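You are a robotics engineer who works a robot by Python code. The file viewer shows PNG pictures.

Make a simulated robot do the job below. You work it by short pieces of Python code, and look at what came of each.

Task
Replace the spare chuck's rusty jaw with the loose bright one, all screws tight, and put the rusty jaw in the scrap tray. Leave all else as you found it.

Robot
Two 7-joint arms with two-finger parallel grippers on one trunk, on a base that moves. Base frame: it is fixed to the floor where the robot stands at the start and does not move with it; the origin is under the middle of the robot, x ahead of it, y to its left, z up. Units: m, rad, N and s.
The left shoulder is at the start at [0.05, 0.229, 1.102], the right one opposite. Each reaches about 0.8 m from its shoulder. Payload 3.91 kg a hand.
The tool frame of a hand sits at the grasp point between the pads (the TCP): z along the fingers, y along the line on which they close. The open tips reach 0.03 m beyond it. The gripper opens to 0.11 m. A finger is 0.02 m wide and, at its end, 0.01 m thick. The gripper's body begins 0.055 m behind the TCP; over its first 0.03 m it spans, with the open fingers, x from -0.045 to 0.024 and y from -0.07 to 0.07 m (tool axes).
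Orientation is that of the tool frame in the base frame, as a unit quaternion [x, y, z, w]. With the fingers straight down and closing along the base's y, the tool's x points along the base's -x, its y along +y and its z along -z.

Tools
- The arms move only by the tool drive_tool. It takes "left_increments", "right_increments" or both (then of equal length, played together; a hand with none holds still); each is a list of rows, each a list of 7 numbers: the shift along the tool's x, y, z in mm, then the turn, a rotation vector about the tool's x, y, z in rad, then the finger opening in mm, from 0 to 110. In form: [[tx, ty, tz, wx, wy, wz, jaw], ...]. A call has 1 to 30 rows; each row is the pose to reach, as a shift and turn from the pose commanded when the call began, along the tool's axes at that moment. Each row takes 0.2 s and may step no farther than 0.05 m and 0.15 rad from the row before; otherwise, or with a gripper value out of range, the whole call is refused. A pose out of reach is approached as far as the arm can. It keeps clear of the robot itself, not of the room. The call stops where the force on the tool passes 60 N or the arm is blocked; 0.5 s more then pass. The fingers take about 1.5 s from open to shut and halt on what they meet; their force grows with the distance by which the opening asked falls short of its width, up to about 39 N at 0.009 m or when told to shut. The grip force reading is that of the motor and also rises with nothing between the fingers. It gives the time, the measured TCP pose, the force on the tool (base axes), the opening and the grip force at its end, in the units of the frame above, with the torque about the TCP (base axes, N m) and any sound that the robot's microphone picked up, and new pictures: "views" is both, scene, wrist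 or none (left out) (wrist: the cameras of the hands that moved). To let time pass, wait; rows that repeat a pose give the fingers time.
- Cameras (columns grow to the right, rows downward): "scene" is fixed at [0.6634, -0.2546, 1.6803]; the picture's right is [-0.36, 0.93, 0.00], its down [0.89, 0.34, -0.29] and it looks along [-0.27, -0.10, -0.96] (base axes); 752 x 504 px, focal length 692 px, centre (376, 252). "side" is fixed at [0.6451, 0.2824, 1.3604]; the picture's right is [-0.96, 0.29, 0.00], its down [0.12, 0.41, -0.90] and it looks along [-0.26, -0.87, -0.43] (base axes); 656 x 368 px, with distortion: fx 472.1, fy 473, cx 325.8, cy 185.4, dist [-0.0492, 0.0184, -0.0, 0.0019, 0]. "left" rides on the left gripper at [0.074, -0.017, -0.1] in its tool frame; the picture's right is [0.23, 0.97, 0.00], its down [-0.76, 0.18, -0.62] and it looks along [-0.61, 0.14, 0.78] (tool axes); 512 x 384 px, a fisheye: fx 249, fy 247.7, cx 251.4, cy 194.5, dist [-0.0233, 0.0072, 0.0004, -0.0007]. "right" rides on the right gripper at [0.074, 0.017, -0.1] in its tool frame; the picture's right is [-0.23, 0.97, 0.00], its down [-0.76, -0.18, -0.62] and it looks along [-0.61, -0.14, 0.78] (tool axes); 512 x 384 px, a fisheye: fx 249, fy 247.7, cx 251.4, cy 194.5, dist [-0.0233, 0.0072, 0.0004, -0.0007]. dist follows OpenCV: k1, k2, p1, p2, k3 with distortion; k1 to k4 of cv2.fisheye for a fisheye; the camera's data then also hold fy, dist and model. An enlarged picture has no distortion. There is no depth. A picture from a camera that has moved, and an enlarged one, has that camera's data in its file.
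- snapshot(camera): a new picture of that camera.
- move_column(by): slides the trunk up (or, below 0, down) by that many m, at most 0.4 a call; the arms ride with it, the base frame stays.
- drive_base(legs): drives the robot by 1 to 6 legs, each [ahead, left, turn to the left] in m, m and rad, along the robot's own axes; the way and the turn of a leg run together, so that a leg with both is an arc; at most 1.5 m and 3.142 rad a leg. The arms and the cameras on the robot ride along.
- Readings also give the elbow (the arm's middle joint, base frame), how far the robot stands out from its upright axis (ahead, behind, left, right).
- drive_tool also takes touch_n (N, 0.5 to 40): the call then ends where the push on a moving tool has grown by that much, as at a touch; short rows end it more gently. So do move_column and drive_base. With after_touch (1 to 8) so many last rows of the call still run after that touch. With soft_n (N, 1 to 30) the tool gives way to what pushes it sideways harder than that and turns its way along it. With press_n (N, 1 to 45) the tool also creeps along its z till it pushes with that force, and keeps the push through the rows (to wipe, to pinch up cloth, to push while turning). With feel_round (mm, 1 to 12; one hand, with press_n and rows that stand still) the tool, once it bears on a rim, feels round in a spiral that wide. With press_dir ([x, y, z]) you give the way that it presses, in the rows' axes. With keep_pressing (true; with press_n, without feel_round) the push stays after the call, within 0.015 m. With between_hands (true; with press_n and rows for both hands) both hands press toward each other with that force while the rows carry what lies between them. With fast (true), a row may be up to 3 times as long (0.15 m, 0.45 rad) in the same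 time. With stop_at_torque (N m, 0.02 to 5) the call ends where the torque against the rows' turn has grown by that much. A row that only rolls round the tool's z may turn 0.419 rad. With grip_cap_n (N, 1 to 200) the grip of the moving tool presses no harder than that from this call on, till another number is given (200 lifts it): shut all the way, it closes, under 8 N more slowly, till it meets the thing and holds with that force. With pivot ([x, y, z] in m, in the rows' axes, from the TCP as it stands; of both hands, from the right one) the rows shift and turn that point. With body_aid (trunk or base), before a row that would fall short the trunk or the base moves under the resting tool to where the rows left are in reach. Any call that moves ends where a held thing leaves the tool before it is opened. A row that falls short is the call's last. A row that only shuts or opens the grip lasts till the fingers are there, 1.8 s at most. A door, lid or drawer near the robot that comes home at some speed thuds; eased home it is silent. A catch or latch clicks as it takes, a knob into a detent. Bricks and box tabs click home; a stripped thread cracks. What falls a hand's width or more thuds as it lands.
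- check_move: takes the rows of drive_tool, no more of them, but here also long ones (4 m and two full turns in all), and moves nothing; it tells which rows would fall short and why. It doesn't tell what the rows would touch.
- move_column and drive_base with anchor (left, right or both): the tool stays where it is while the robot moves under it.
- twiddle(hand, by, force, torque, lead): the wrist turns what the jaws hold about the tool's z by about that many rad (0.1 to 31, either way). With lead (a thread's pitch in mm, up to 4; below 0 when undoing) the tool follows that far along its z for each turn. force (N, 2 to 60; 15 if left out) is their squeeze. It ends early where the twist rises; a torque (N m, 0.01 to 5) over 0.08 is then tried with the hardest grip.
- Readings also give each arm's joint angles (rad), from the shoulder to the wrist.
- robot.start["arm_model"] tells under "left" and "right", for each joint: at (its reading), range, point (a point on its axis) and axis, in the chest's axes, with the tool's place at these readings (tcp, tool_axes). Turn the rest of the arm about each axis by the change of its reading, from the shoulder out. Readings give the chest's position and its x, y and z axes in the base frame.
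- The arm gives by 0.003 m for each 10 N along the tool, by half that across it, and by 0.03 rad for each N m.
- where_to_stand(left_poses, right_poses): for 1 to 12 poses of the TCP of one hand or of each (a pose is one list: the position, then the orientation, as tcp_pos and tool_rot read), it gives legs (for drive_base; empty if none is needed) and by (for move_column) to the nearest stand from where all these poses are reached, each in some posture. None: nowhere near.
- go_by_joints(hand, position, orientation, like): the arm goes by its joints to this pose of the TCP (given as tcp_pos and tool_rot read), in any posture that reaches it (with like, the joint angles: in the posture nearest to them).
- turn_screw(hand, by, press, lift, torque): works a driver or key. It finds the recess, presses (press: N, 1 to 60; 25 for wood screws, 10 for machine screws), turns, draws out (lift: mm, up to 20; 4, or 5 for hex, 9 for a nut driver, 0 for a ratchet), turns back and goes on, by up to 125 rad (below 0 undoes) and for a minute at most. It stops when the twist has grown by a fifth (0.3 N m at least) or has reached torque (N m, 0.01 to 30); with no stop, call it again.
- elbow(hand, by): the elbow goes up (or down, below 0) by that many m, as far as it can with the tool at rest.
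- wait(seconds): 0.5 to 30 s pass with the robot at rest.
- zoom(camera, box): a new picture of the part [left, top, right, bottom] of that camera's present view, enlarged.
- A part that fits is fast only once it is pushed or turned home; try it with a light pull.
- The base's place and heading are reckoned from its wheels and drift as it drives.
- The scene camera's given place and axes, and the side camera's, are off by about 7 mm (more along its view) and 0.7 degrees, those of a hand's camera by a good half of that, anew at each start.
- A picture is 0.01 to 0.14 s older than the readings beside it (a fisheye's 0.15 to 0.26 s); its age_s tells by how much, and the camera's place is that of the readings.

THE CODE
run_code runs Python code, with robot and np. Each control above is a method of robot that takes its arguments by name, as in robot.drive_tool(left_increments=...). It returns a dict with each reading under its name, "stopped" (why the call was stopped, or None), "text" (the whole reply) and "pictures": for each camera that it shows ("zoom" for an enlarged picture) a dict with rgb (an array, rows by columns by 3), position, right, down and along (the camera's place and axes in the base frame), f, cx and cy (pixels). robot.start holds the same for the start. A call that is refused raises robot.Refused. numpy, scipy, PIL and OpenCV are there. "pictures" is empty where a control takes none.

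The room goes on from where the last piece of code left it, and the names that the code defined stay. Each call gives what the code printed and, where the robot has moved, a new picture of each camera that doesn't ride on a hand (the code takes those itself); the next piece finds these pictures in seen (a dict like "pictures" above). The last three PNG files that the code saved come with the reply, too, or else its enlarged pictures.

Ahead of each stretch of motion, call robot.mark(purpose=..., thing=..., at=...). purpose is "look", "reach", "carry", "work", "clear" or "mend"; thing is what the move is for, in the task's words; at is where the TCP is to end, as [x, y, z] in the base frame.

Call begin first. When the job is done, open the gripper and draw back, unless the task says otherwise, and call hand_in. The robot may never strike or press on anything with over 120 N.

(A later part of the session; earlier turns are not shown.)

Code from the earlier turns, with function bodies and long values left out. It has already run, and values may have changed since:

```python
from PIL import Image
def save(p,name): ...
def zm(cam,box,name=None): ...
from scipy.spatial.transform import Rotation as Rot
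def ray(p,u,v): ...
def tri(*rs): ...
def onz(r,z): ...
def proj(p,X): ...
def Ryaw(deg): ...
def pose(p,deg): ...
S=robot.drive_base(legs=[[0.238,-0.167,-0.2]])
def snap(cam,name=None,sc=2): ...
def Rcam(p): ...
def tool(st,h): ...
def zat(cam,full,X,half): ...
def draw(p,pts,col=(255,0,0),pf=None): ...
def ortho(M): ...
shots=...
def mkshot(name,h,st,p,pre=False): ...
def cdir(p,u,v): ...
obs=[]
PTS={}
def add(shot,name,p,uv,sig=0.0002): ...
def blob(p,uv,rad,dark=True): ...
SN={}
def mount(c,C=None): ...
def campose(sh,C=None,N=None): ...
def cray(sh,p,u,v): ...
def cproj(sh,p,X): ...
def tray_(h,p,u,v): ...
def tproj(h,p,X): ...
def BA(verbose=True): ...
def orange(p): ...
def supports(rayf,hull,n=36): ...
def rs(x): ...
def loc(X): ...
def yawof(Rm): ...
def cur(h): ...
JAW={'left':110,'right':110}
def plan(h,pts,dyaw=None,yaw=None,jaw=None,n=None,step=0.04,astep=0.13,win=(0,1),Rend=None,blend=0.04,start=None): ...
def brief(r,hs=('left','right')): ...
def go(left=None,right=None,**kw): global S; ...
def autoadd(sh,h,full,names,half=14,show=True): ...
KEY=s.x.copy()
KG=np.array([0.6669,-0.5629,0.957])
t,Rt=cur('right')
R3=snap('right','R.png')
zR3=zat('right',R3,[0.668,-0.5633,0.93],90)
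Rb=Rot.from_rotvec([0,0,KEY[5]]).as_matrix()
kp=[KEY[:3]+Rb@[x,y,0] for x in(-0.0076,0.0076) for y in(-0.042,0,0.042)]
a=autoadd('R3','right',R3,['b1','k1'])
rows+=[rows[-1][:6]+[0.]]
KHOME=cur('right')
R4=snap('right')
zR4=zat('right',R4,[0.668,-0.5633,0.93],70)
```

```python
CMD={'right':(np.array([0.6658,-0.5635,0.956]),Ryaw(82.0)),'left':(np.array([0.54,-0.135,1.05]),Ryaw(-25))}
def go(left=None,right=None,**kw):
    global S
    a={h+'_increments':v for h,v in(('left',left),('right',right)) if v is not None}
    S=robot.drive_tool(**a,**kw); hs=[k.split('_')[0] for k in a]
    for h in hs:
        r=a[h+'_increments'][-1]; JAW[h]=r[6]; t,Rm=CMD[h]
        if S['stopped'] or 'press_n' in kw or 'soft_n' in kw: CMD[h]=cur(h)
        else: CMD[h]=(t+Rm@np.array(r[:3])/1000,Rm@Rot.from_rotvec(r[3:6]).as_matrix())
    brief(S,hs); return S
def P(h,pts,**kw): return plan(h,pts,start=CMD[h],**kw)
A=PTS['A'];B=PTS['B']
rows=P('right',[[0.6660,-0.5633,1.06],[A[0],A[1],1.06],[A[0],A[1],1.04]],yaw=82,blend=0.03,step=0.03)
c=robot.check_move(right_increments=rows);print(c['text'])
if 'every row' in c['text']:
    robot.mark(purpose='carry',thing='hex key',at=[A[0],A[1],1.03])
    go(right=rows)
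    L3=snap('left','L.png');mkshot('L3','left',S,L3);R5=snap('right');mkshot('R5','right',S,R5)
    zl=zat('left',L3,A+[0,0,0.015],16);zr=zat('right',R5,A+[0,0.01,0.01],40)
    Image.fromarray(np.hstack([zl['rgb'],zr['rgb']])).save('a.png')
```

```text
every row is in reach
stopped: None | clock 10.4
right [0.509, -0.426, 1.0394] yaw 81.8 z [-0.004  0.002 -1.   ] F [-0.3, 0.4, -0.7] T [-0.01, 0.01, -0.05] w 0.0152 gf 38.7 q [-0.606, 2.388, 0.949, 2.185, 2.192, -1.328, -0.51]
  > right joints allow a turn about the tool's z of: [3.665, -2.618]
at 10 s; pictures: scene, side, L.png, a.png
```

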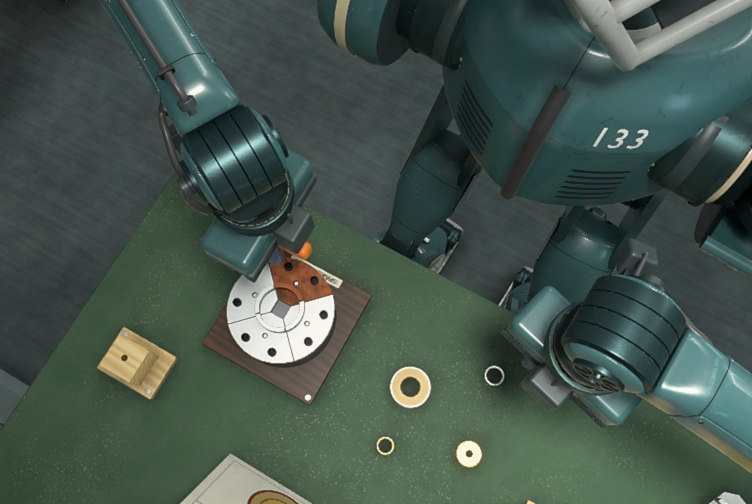

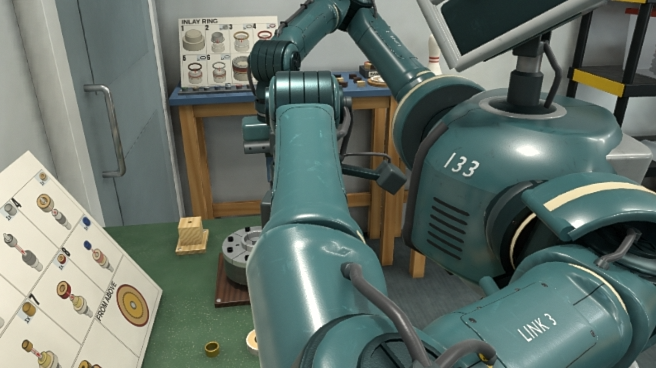

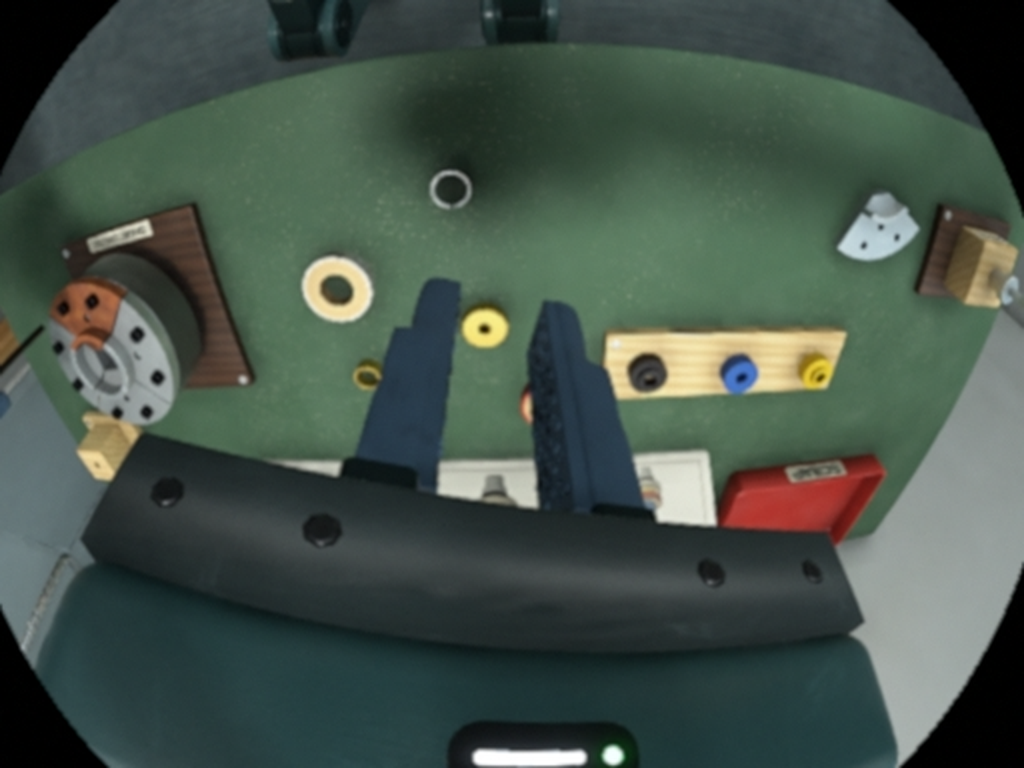

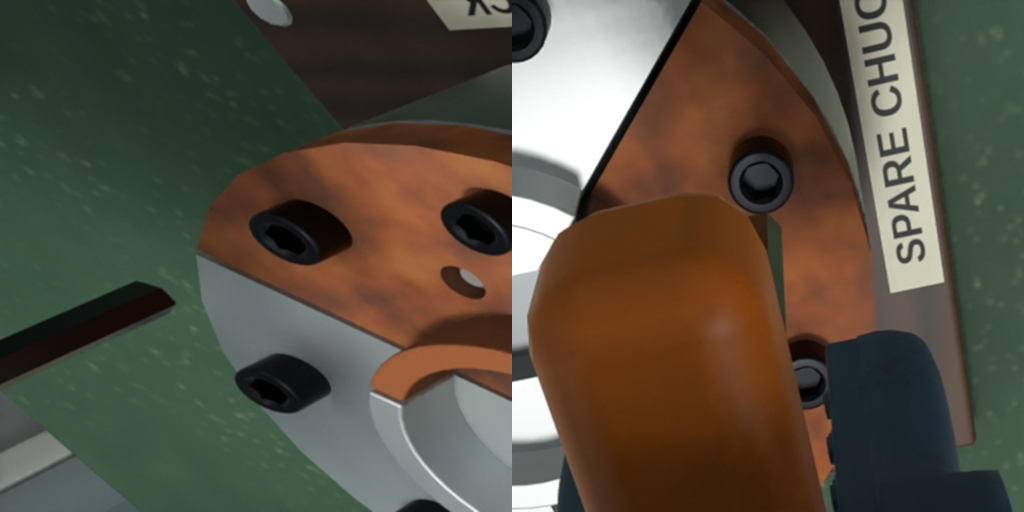

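```python
hd,e=tri(cray('L2',zl,286,237),cray('R5',zr,249,182));print('head',hd,e)
tp,e=tri(cray('L2',zl,155.5,292.5),cray('R5',zr,251,231));print('tip',tp,e,tp-hd)
t,Rt=shots['R5']['t'],shots['R5']['R'];print('tip in tool',Rt.T@(tp-t))
z2=zat('right',R5,tp+[-0.003,-0.002,0],12)
z3=zat('scene',seen['scene'],tp+[-0.003,0,-0.01],22)
save(z2,'a.png');save(z3,'b.png')
zk=zm('scene',[90,320,190,405],'c.png')
```

```text
head [ 0.5088 -0.426   0.9339] [0.0003 0.0003]
tip [ 0.5085 -0.4268  0.954 ] [0.0001 0.0001] [-0.0003 -0.0007  0.0201]
tip in tool [0.0003 0.     0.0854]
at 10 s; pictures: a.png, b.png, c.png
```

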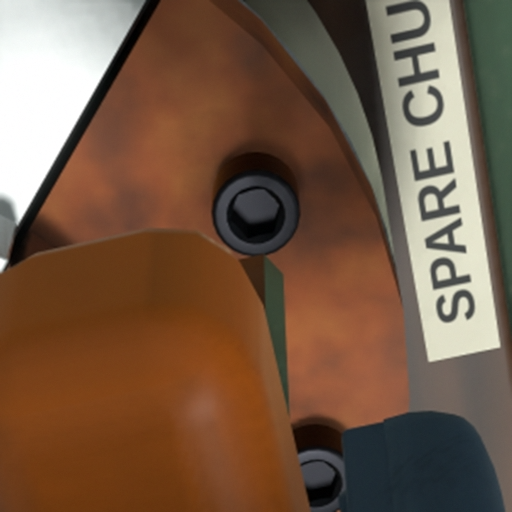

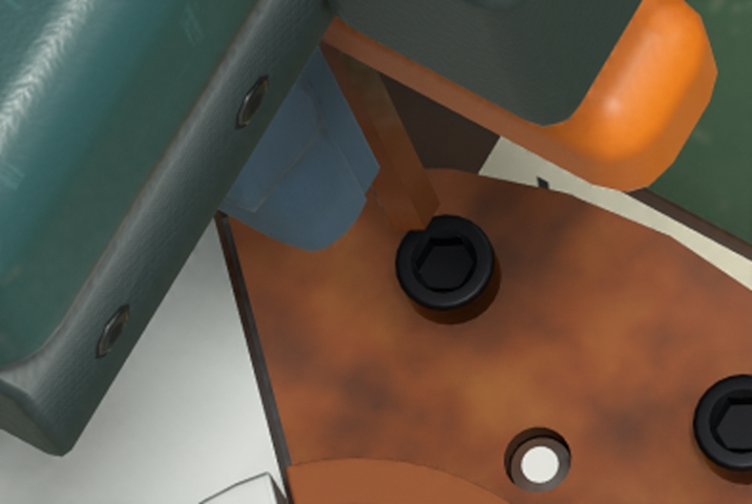

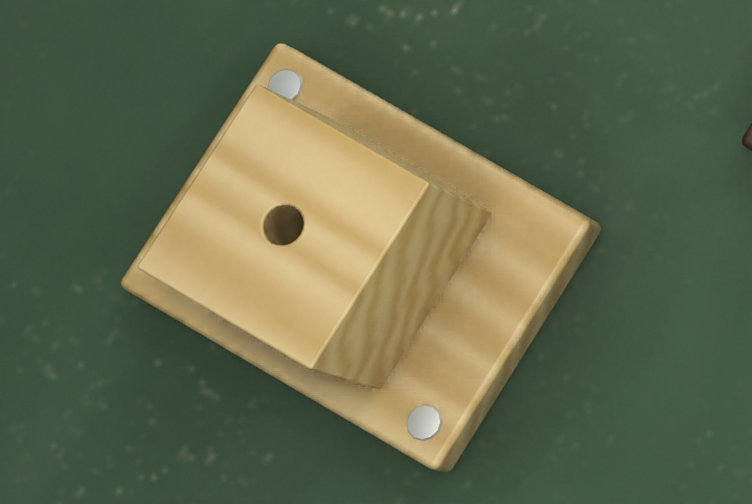

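```python
add('scene','kh',zk,(283,224.5),0.0003)
TIP=np.array([0.0003,0,0.0854])
robot.mark(purpose='work',thing='first screw of the rusty jaw',at=[A[0],A[1],1.018])
go(right=P('right',[CMD['right'][0]+[0.0002,0.0005,-0.0145]],n=2))
def ts(**kw):
    global S
    S=robot.turn_screw(hand='right',**kw); CMD['right']=cur('right'); brief(S,['right']); t,Rt=CMD['right']; print('tip',t+Rt@TIP)
def look2(X,name='a.png',hl=14,hr=30):
    global zl,zr
    Lx=snap('left');mkshot('Lx','left',S,Lx);Rx=snap('right');mkshot('Rx','right',S,Rx)
    zl=zat('left',Lx,X,hl);zr=zat('right',Rx,X,hr)
    Image.fromarray(np.hstack([zl['rgb'],zr['rgb']])).save(name)
ts(by=-25,press=10,lift=5)
look2(A+[0,0.005,0.008])
```

```text
stopped: None | clock 11.1
right [0.511, -0.425, 1.0255] yaw 81.8 z [-0.004  0.002 -1.   ] F [-0.8, 0.4, -1.2] T [0.0, -0.02, -0.01] w 0.0152 gf 39.5 q [-0.628, 2.395, 0.93, 2.203, 2.159, -1.29, -0.496]
  > right joints allow a turn about the tool's z of: [3.665, -2.618]
stopped: None | clock 67.2
right [0.5089, -0.427, 1.0245] yaw -167.5 z [-0.008 -0.003 -1.   ] F [-1.4, 0.3, -0.3] T [0.04, -0.03, 0.02] w 0.0152 gf 38.8 q [-0.929, 2.286, 1.272, 2.203, 2.026, -1.501, -2.307]
  > turned: -10.716
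tip [ 0.5089 -0.4274  0.9389]
at 67 s; pictures: scene, side, a.png
```

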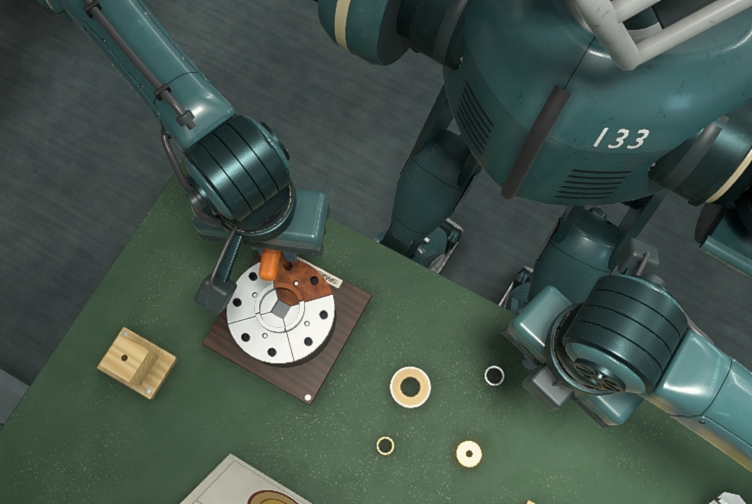

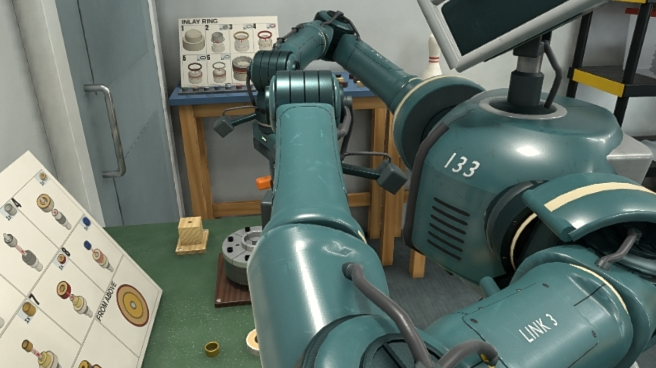

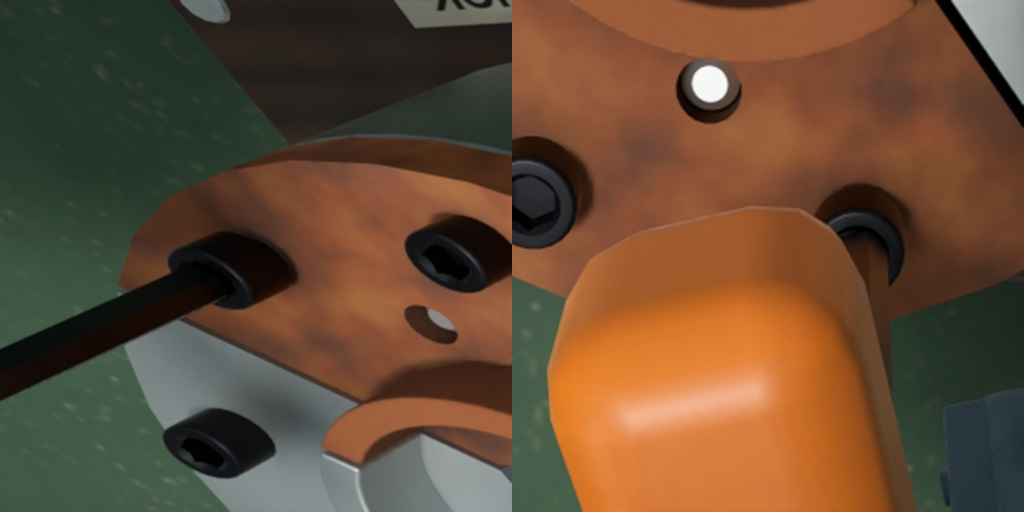

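```python
UP=np.array([0,0,1.])
print(tri(cray('L2',zl,212,273),(A,UP)),tri(cray('L2',zl,446,259),(B,UP)))
print(tri(cray('L2',zl,206,281),(A,UP)))
zm('scene',[270,250,330,296],'a.png')
```

```text
(array([ 0.5086, -0.4261,  0.9349]), array([0.0003, 0.0003])) (array([ 0.5136, -0.3925,  0.9337]), array([0.0002, 0.0002]))
(array([ 0.5088, -0.4261,  0.9363]), array([0., 0.]))
at 67 s; pictures: a.png
```

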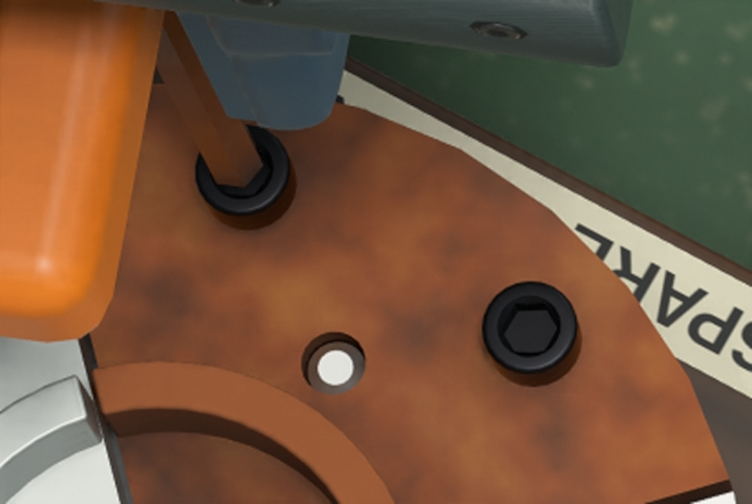

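```python
robot.mark(purpose='work',thing='second screw of the rusty jaw',at=[B[0],B[1],1.018])
rows=P('right',[CMD['right'][0]+[0,0,0.010],[B[0],B[1],1.035],[B[0],B[1],1.0255]],yaw=82,blend=0.008)
go(right=rows)
look2(B+[0,0.0,0.008]);t,Rt=cur('right');print(t+Rt@TIP,B)
```

```text
stopped: None | clock 70.8
right [0.5143, -0.393, 1.0265] yaw 81.8 z [ 0.     0.006 -1.   ] F [0.9, 0.1, -0.6] T [0.0, -0.04, 0.01] w 0.0152 gf 39.4 q [-0.733, 2.461, 1.077, 2.182, 2.15, -1.311, -0.38]
  > right joints allow a turn about the tool's z of: [3.491, -2.793]
[ 0.514  -0.3933  0.9408] [ 0.5138 -0.3924  0.931 ]
at 71 s; pictures: scene, side, a.png
```

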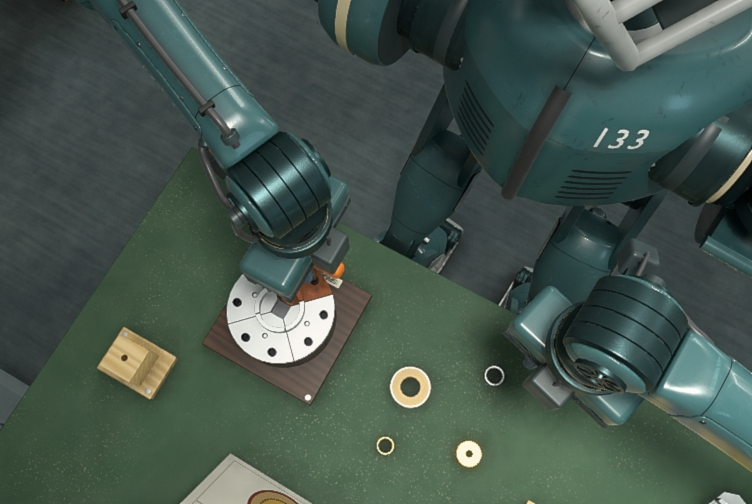

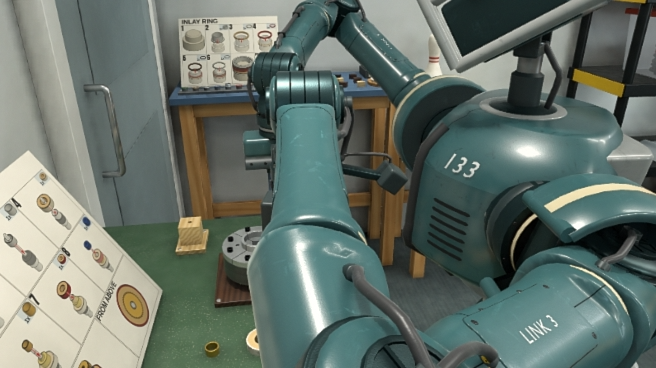

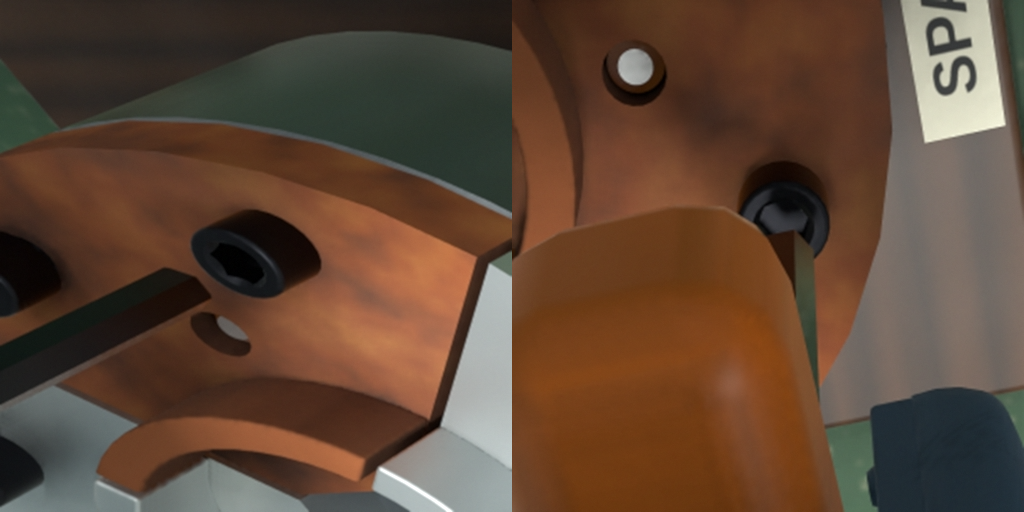

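```python
ts(by=-5,press=10,lift=5)
look2(B+[0,0.0,0.008])
zm('scene',[270,250,330,296],'b.png')
```

```text
stopped: None | clock 125.9
right [0.5149, -0.3921, 1.019] yaw 52.8 z [ 0.002  0.005 -1.   ] F [0.1, -0.2, -1.2] T [0.01, -0.05, -0.01] w 0.0152 gf 38.8 q [-0.888, 2.416, 1.223, 2.192, 2.056, -1.398, 0.197]
  > turned: -4.974
tip [ 0.5144 -0.3923  0.9335]
at 126 s; pictures: scene, side, a.png, b.png
```

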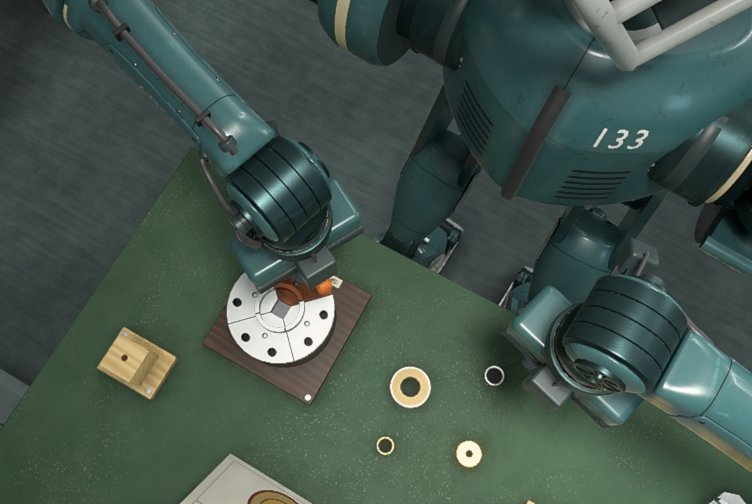

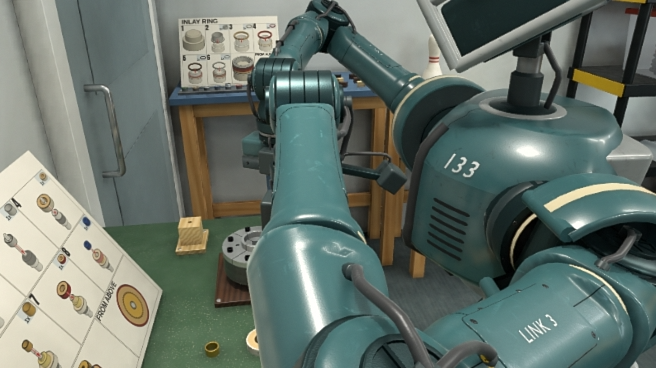

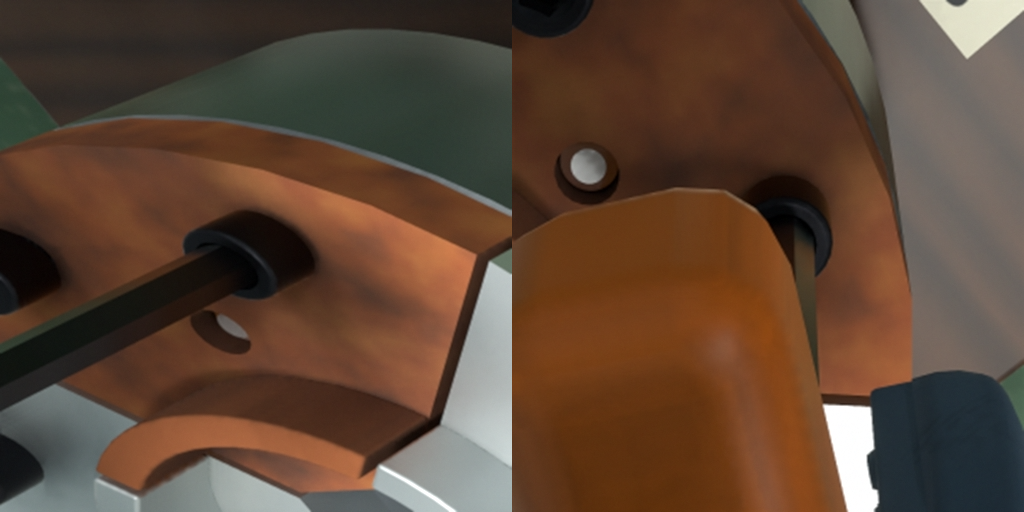

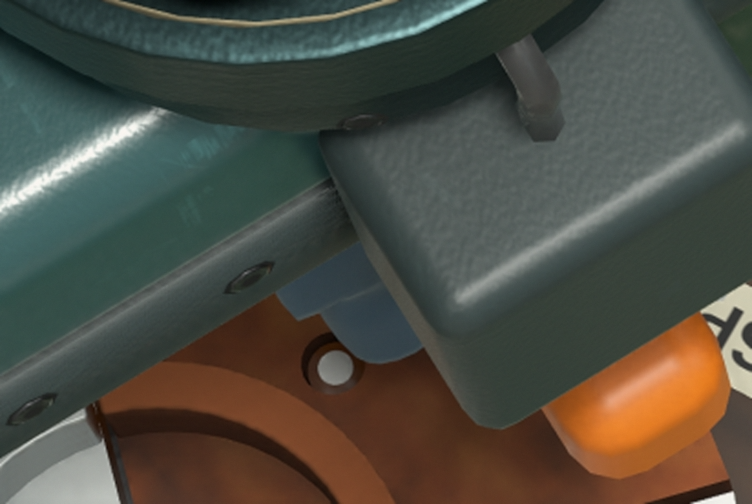

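```python
t0=CMD['right'][0]
rr_=P('right',[t0+[0,0,0.035],[0.54,-0.665,1.04]],yaw=22,win=(0.15,1),blend=0.015,step=0.03)
ll_=P('left',[[B[0],B[1],1.02],[B[0],B[1],0.978]],yaw=-8,jaw=18,n=len(rr_),blend=0.03)
c=robot.check_move(left_increments=ll_,right_increments=rr_);print(len(rr_),c['text'])
if 'every row' in c['text']:
    robot.mark(purpose='reach',thing='second screw of the rusty jaw',at=[B[0],B[1],0.96])
    go(ll_,rr_)
    look2(B+[0,-0.008,0.008],hl=45,hr=22)
    snap('right','R.png')
```

```text
12 every row is in reach
stopped: None | clock 128.7
left [0.5123, -0.3929, 0.9789] yaw -7.8 z [ 0.002 -0.    -1.   ] F [0.3, -0.5, -0.3] T [0.01, 0.02, -0.03] w 0.0192 gf 0.2 q [1.798, -0.147, -1.562, 1.546, -1.347, 1.552, -1.372]
right [0.5397, -0.666, 1.0396] yaw 22.0 z [ 0.004  0.003 -1.   ] F [0.2, 0.3, -0.6] T [0.07, -0.01, 0.01] w 0.0152 gf 38.3 q [-0.742, 1.923, 0.969, 1.751, 1.864, -1.707, -0.129]
  > left joints allow a turn about the tool's z of: [1.571, -4.712]
  > right joints allow a turn about the tool's z of: [3.142, -2.793]
at 129 s; pictures: scene, side, a.png, R.png
```

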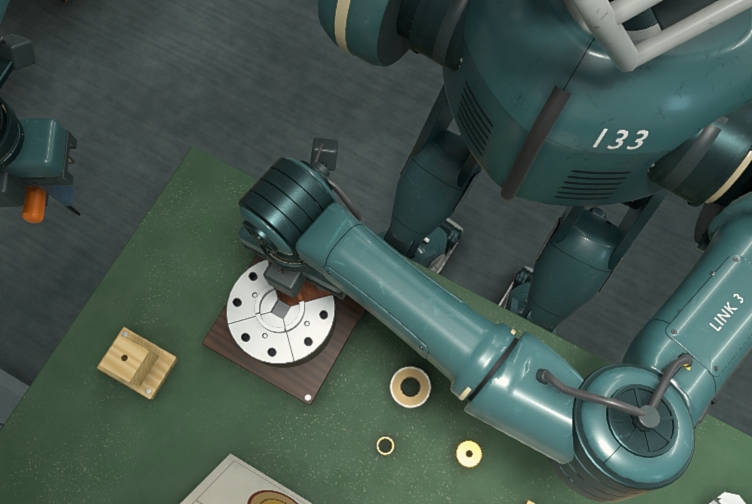

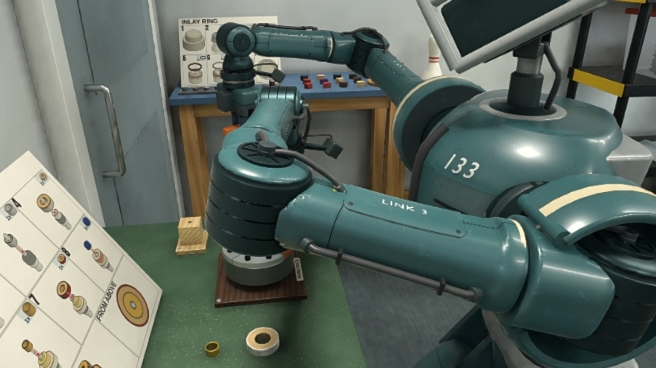

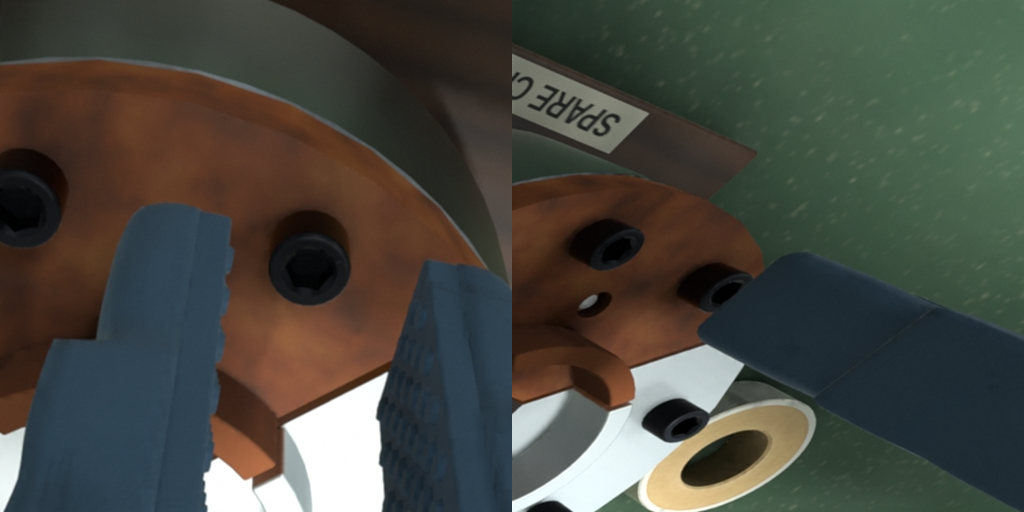

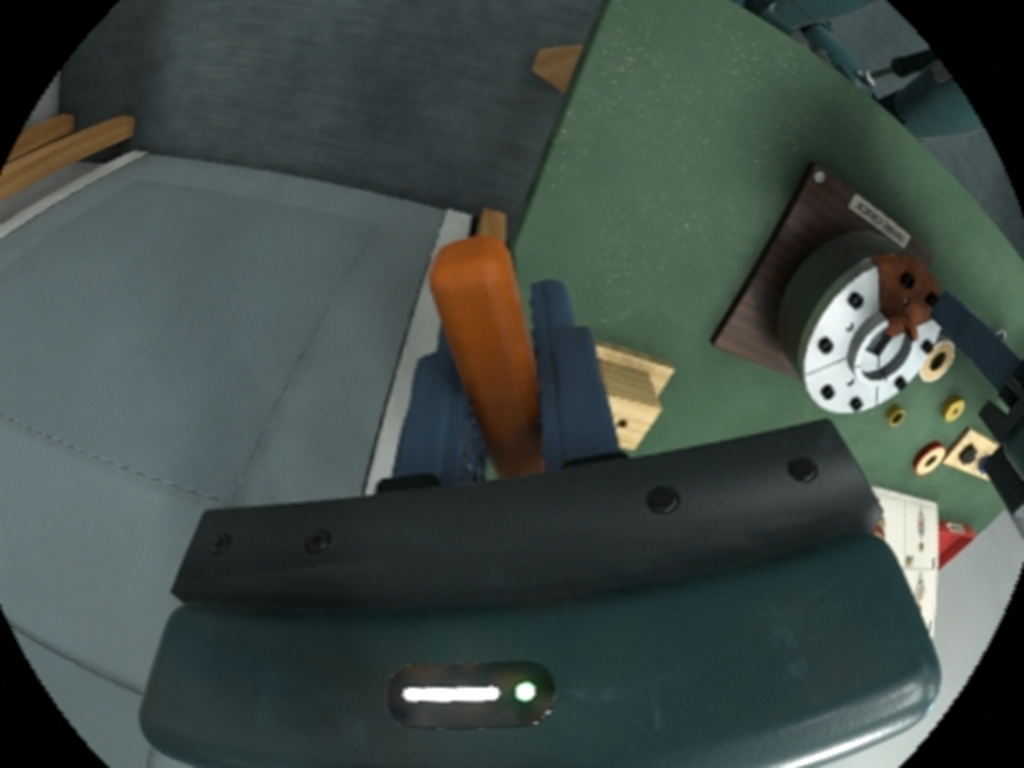

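```python
RS=snap('right');mkshot('RS','right',S,RS);L4=snap('left');mkshot('L4','left',S,L4)
a=autoadd('RS','right',RS,['C','D','E','F','G','H','b1'],10); b=autoadd('L4','left',L4,['H','G','b1'],20)
Image.fromarray(np.vstack([a,np.hstack([b,b,b])[:,:1400]])).save('b.png')
add('L4','Btop1',zl,(309,268.5)); add('RS','Btop1',zr,(214,292),0.0005); add('RS','Atop1',zr,(104.5,248));add('L4','Atop1',zl,(19,208),0.0005)
BA()
def toolpose(sh):
    s=shots[sh]; n=SN.get(sh,np.zeros(6)); return s['t']+n[:3],Rot.from_rotvec(n[3:]).as_matrix()@s['R']
t,Rt=toolpose('L4');print(t,Rt[:,2],'head in tool',Rt.T@(PTS['Btop1']-t))
Image.fromarray(draw(zr,[t+Rt@[x,y,z] for x in(-.01,.01) for y in (-.0102,-0.0196,) for z in(0.03,0.01)],(255,255,0),lambda p,X:cproj('RS',p,X))).resize((1024,1024)).save('a.png')
```

```text
cost 388.0376698475029 n 93
left [-0.583   1.2238  3.1107 -0.7525  6.9681 -0.2019]
right [  5.089   -0.2527  -3.8764 -15.717   -4.1741  -7.5182]
scene [ 7.1094 -2.9478 15.1707 -8.9603 -0.338   3.4429]
side [-2.9773  0.1298  0.7084  5.026  -8.5722 -0.0685]
odo [-2.2152  0.0971 -4.241 ]
pad [-0.1374  1.1765  0.1346]
A [ 0.5085 -0.4272  0.9322] [0.4 0.3 0.9]
Atop1 [ 0.5091 -0.427   0.9359] [0.5 0.5 0.9]
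B [ 0.5134 -0.3934  0.9322] [0.4 0.3 0.9]
Btop1 [ 0.514  -0.393   0.9354] [0.5 0.4 1. ]
C [ 0.546  -0.3683  0.9324] [0.4 0.3 0.9]
D [ 0.5805 -0.3737  0.932 ] [0.4 0.3 0.9]
E [ 0.6054 -0.4067  0.9321] [0.4 0.3 0.9]
F [ 0.6005 -0.4405  0.9323] [0.4 0.3 0.9]
G [ 0.5674 -0.4653  0.9323] [0.4 0.3 0.9]
H [ 0.5335 -0.4604  0.9322] [0.4 0.3 0.9]
b1 [ 0.4793 -0.4744  0.8708] [0.4 0.3 0.9]
b2 [ 0.6343 -0.3587  0.87  ] [0.5 0.4 1. ]
k1 [ 0.6422 -0.5919  0.8711] [0.4 0.4 1. ]
k2 [ 0.6933 -0.5368  0.8702] [0.5 0.8 1.2]
kh [ 0.668  -0.5646  0.9105] [0.5 0.6 1.1]
ring [ 0.5808 -0.2512  0.8712] [0.8 0.8 1.5]
sh [ 0.7241 -0.4184  0.8654] [1.  1.  1.7]
t1 [0.8475 0.1982 0.8946] [ 7.8 10.7  5.7]
t2 [0.9723 0.1726 0.8993] [17.1 17.1  9.3]
out scene C 0.0005939942868757191
out side C 0.000503331679135654
out R1 C 0.0013103756717419135
out R1 E 0.001354968846122117
out RS C 0.0022123675298465
out RS D 0.0009317575611229493
out RS E 0.0006892465571257309
out RS F 0.0007529533112253988
out RS b1 0.0014611552457361589
[ 0.5127 -0.3931  0.9787] [ 0.0014  0.0001 -1.    ] head in tool [-0.0012  0.0002  0.0434]
at 129 s; pictures: b.png, a.png
```

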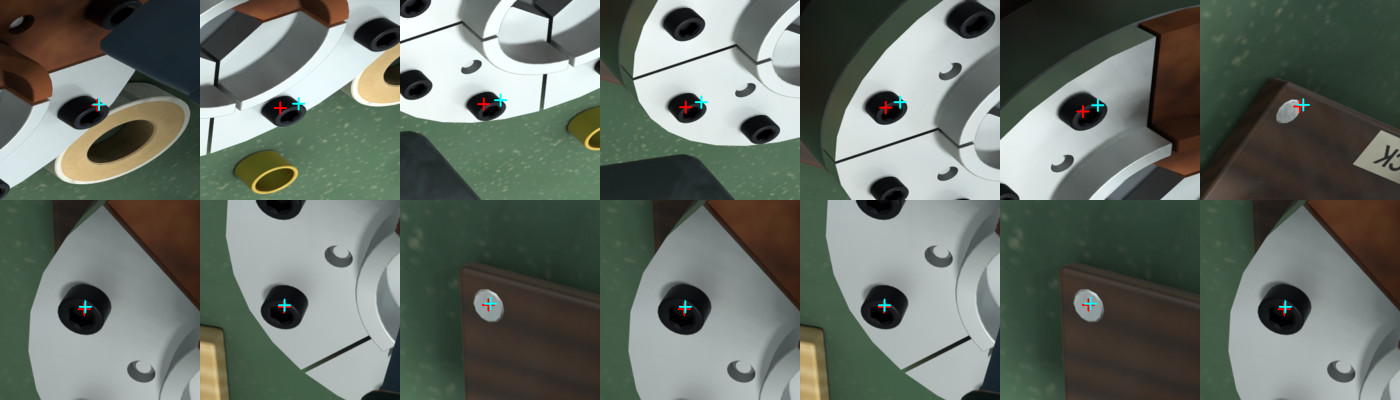

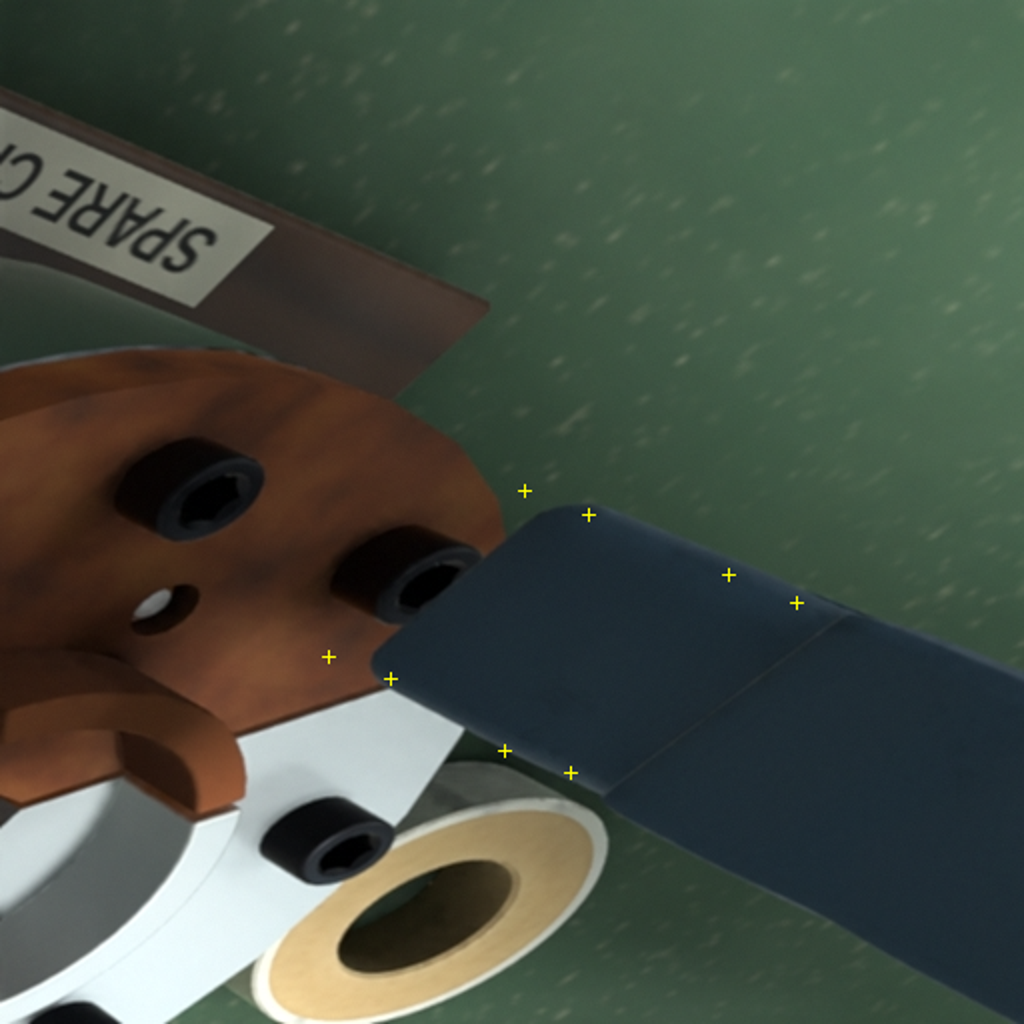

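```python
obs[:]=[o for o in obs if not(o[0]=='RS' and o[1] in('C','D','E','F','G','H','b1'))]
a=autoadd('RS','right',RS,['C','E','F','G','H','b1'],10);Image.fromarray(a).save('b.png')
BA()
for k,v in SN.items(): print(k,v*1000)
t,Rt=toolpose('L4');print(t,Rt[:,2],'head in tool',Rt.T@(PTS['Btop1']-t))
Image.fromarray(draw(zr,[t+Rt@[x,y,z] for x in(-.01,.01) for y in (-.0102,-0.0196,) for z in(0.03,0.01)],(255,255,0),lambda p,X:cproj('RS',p,X))).resize((1024,1024)).save('a.png')
Image.fromarray(draw(zl,[[x,y,z] for x in(-.01,.01) for y in (-.0102,0.0102,) for z in(0.03,)],(255,255,0),lambda p,X:tproj('left',p,X))).resize((1024,1024)).save('c.png')
```

```text
cost 127.39232571449685 n 92
left [-1.4296  1.4852  4.2093  0.345   6.5828  0.4586]
right [  3.835   -1.201   -3.286  -10.4787  -0.8055  -6.7936]
scene [ 6.3955 -0.8028 10.5917 -7.2619 -2.6996  4.0115]
side [-3.2346 -2.3559 -1.4071  4.6508 -7.501  -0.262 ]
odo [-0.9596  0.2839 -5.2582]
pad [-0.2383  0.6503  0.0289]
A [ 0.5089 -0.4267  0.9315] [0.4 0.3 0.9]
Atop1 [ 0.5086 -0.4264  0.9361] [0.5 0.5 0.9]
B [ 0.5138 -0.393   0.9315] [0.4 0.3 0.9]
Btop1 [ 0.5135 -0.3928  0.9361] [0.5 0.4 1. ]
C [ 0.5468 -0.3683  0.9315] [0.4 0.3 0.9]
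D [ 0.5806 -0.3732  0.9315] [0.4 0.3 0.9]
E [ 0.6054 -0.4062  0.9315] [0.4 0.3 0.9]
F [ 0.6005 -0.44    0.9315] [0.4 0.3 0.9]
G [ 0.5675 -0.4647  0.9315] [0.4 0.3 0.9]
H [ 0.5337 -0.4597  0.9315] [0.4 0.3 0.9]
b1 [ 0.4796 -0.474   0.8698] [0.4 0.3 0.9]
b2 [ 0.6343 -0.3585  0.8695] [0.5 0.4 1. ]
k1 [ 0.642  -0.5913  0.8701] [0.4 0.4 1. ]
k2 [ 0.6928 -0.5363  0.8694] [0.5 0.8 1.2]
kh [ 0.6676 -0.5638  0.9097] [0.5 0.6 1.1]
ring [ 0.5811 -0.2514  0.8708] [0.8 0.8 1.5]
sh [ 0.7236 -0.4182  0.865 ] [1.  1.  1.7]
t1 [0.8494 0.1997 0.893 ] [ 7.9 10.8  5.7]
t2 [0.9754 0.175  0.8968] [17.4 17.4  9.5]
L1 [-0.4604 -0.442  -0.2727  0.113   0.9442  0.7147]
R0 [-0.0165  0.0121  0.1559 -0.3656 -0.0823 -0.2022]
R1 [ 0.6452 -0.5687  0.0631 -1.2938 -1.309  -2.9288]
L2 [ 0.2376  0.1653  0.2166 -0.4767 -0.5067  0.4682]
R2 [ 0.9706 -0.354  -0.3583 -1.3258 -1.4271 -2.2391]
R3 [-0.1109  0.2105  0.0692  0.2083  0.1347  0.3022]
L4 [-0.1929 -0.1836 -0.0806  0.0869  0.0177 -0.489 ]
RS [-1.0831  1.1708  0.1768  2.8812  1.1185  4.5293]
[ 0.5126 -0.3928  0.9786] [ 0.0012  0.0001 -1.    ] head in tool [-0.0008  0.0002  0.0425]
at 129 s; pictures: b.png, a.png, c.png
```

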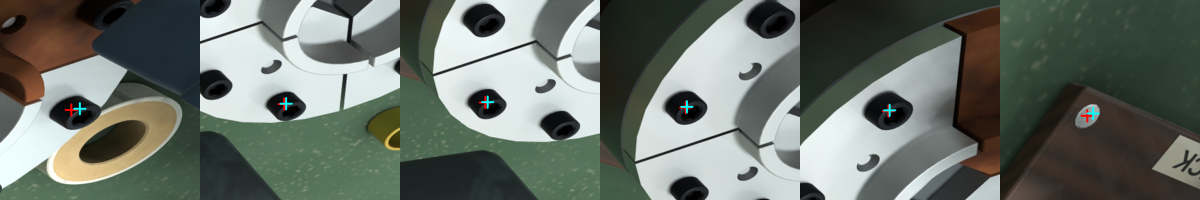

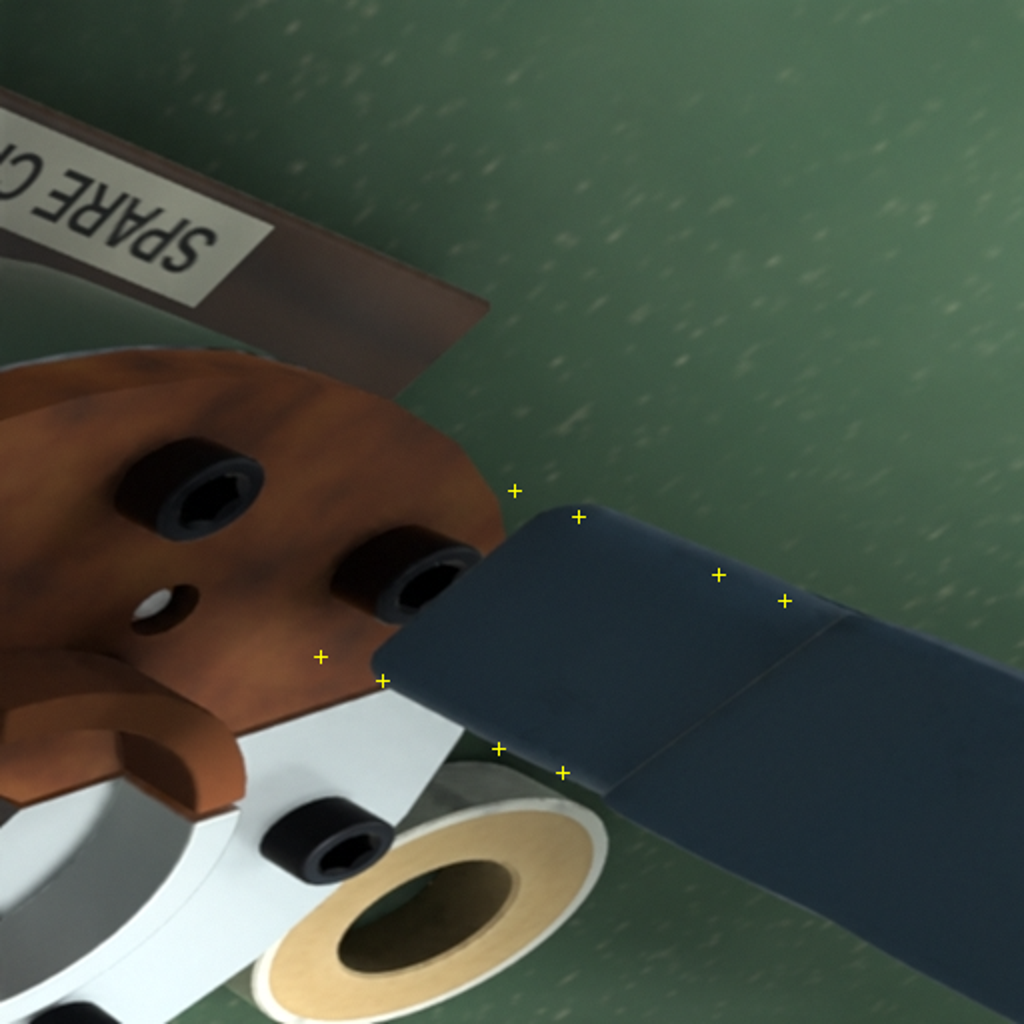

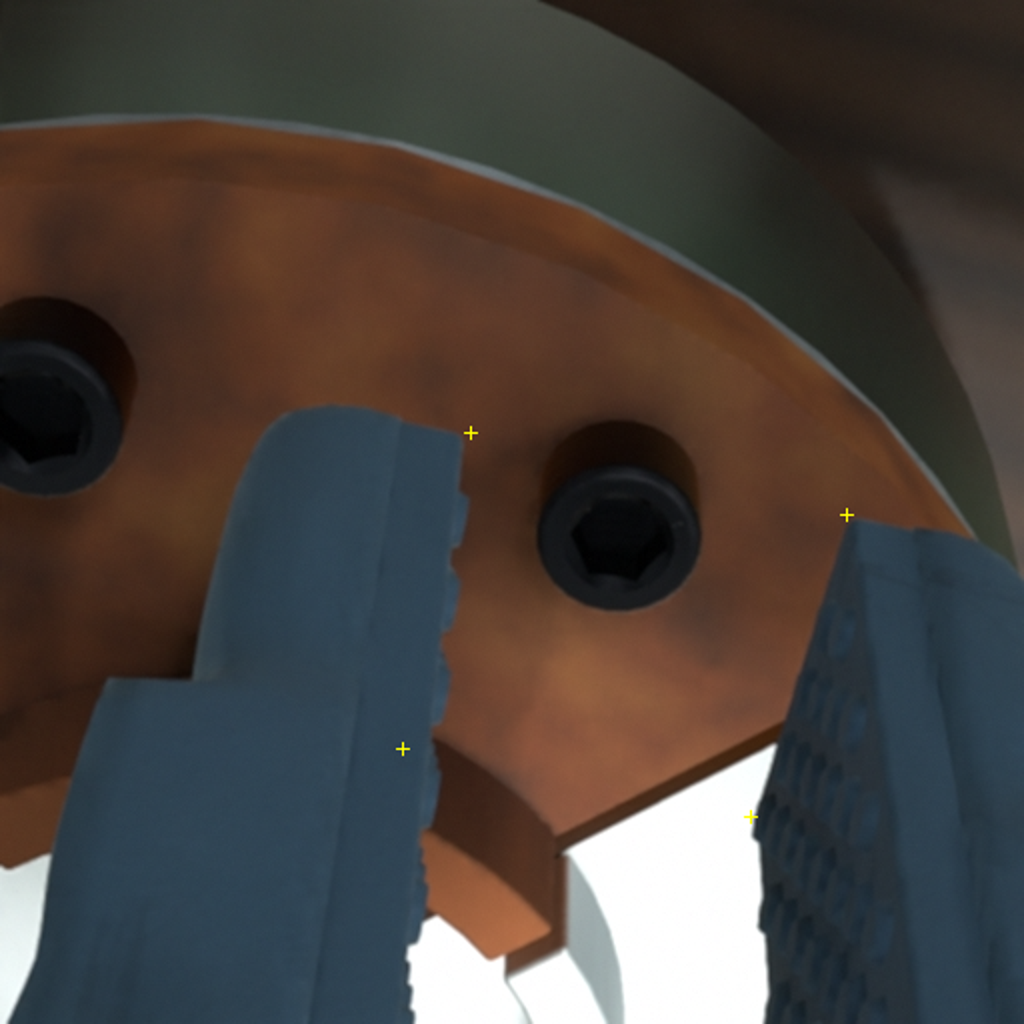

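```python
obs[:]=[o for o in obs if not(o[0]=='RS' and o[1]=='C')]
robot.mark(purpose='reach',thing='second screw of the rusty jaw',at=[B[0],B[1],0.961])
go(left=[[-0.5,0.15,9,0,0,0,18],[-0.7,0.2,14.5,0,0,0,18],[-0.7,0.2,17.5,0,0,0,18]],touch_n=4)
look2(B+[0,0,0.004],hl=30,hr=14)
def headtool(h,z,uv,ztop):
    t,Rt=shots['Lx']['t'],shots['Lx']['R']; X=onz(cray('Lx',z,*uv),ztop); return Rt.T@(X-t),X
print(shots['Lx']['t'])
```

```text
stopped: None | clock 129.8
left [0.5133, -0.3935, 0.961] yaw -7.9 z [ 0.002 -0.002 -1.   ] F [-0.3, -0.4, 0.1] T [-0.03, -0.02, 0.0] w 0.0192 gf 0.0 q [1.77, -0.147, -1.592, 1.557, -1.375, 1.524, -1.368]
  > left joints allow a turn about the tool's z of: [1.571, -4.712]
[ 0.5144 -0.393   0.9612]
at 130 s; pictures: scene, side, a.png
```

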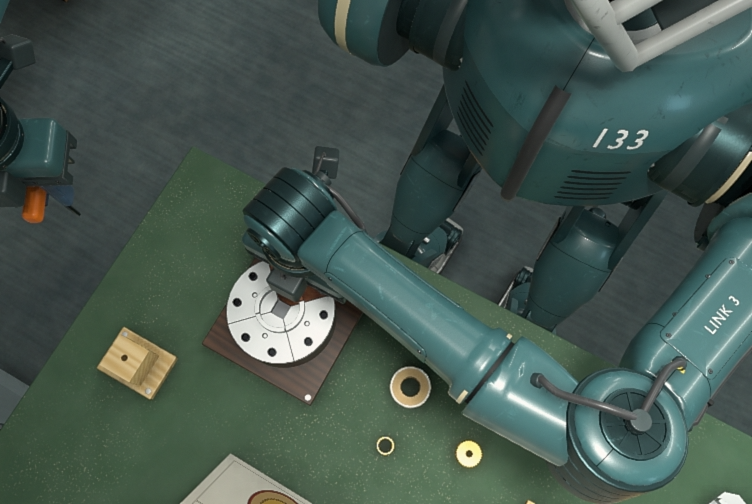

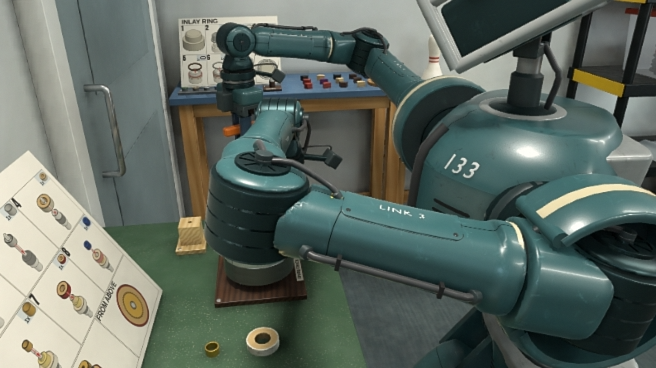

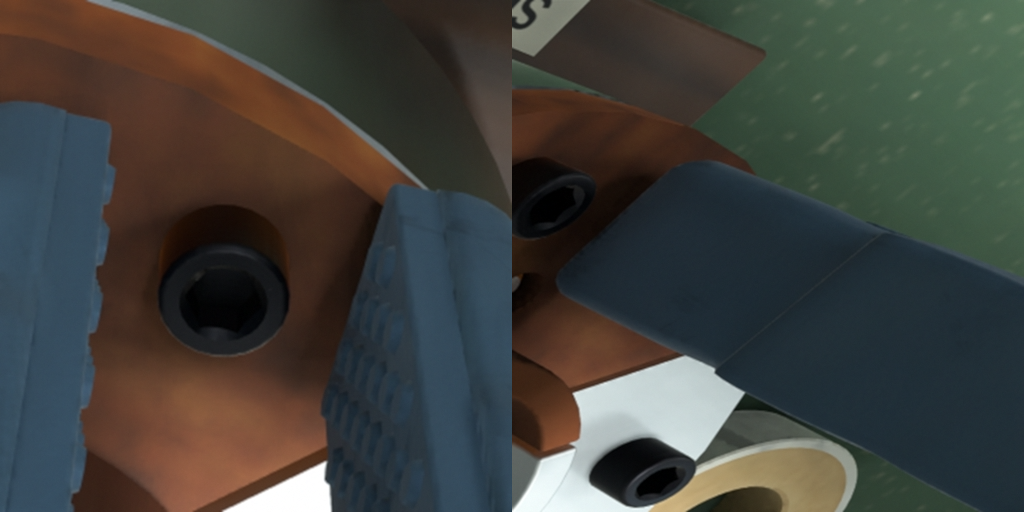

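```python
hx=onz(tray_('left',zl,224,299),0.0253);print(hx)
def tw(**kw):
    global S
    S=robot.twiddle(hand='left',**kw); CMD['left']=cur('left'); JAW['left']=S['left_grip_width']*1000; brief(S,['left'])
if np.hypot(*hx[:2])<0.001:
    robot.mark(purpose='work',thing='second screw of the rusty jaw',at=[B[0],B[1],0.966])
    tw(by=-31,lead=-1,force=15)
    look2(B+[0,0,0.006],hl=34,hr=16)
```

```text
[0.0001 0.     0.0253]
stopped: it has come off its thread and is still held | clock 168.0
left [0.5151, -0.3934, 0.9671] yaw -117.2 z [-0.008 -0.002 -1.   ] F [0.0, 0.3, -0.6] T [0.02, 0.0, 0.0] w 0.0087 gf 21.2 q [1.972, -0.161, -1.752, 1.548, -1.152, 1.346, 2.934]
  > fingers rolled: -20.071
  > strokes: 7
  > stopped: it has come off its thread and is still held
at 168 s; pictures: scene, side, a.png
```

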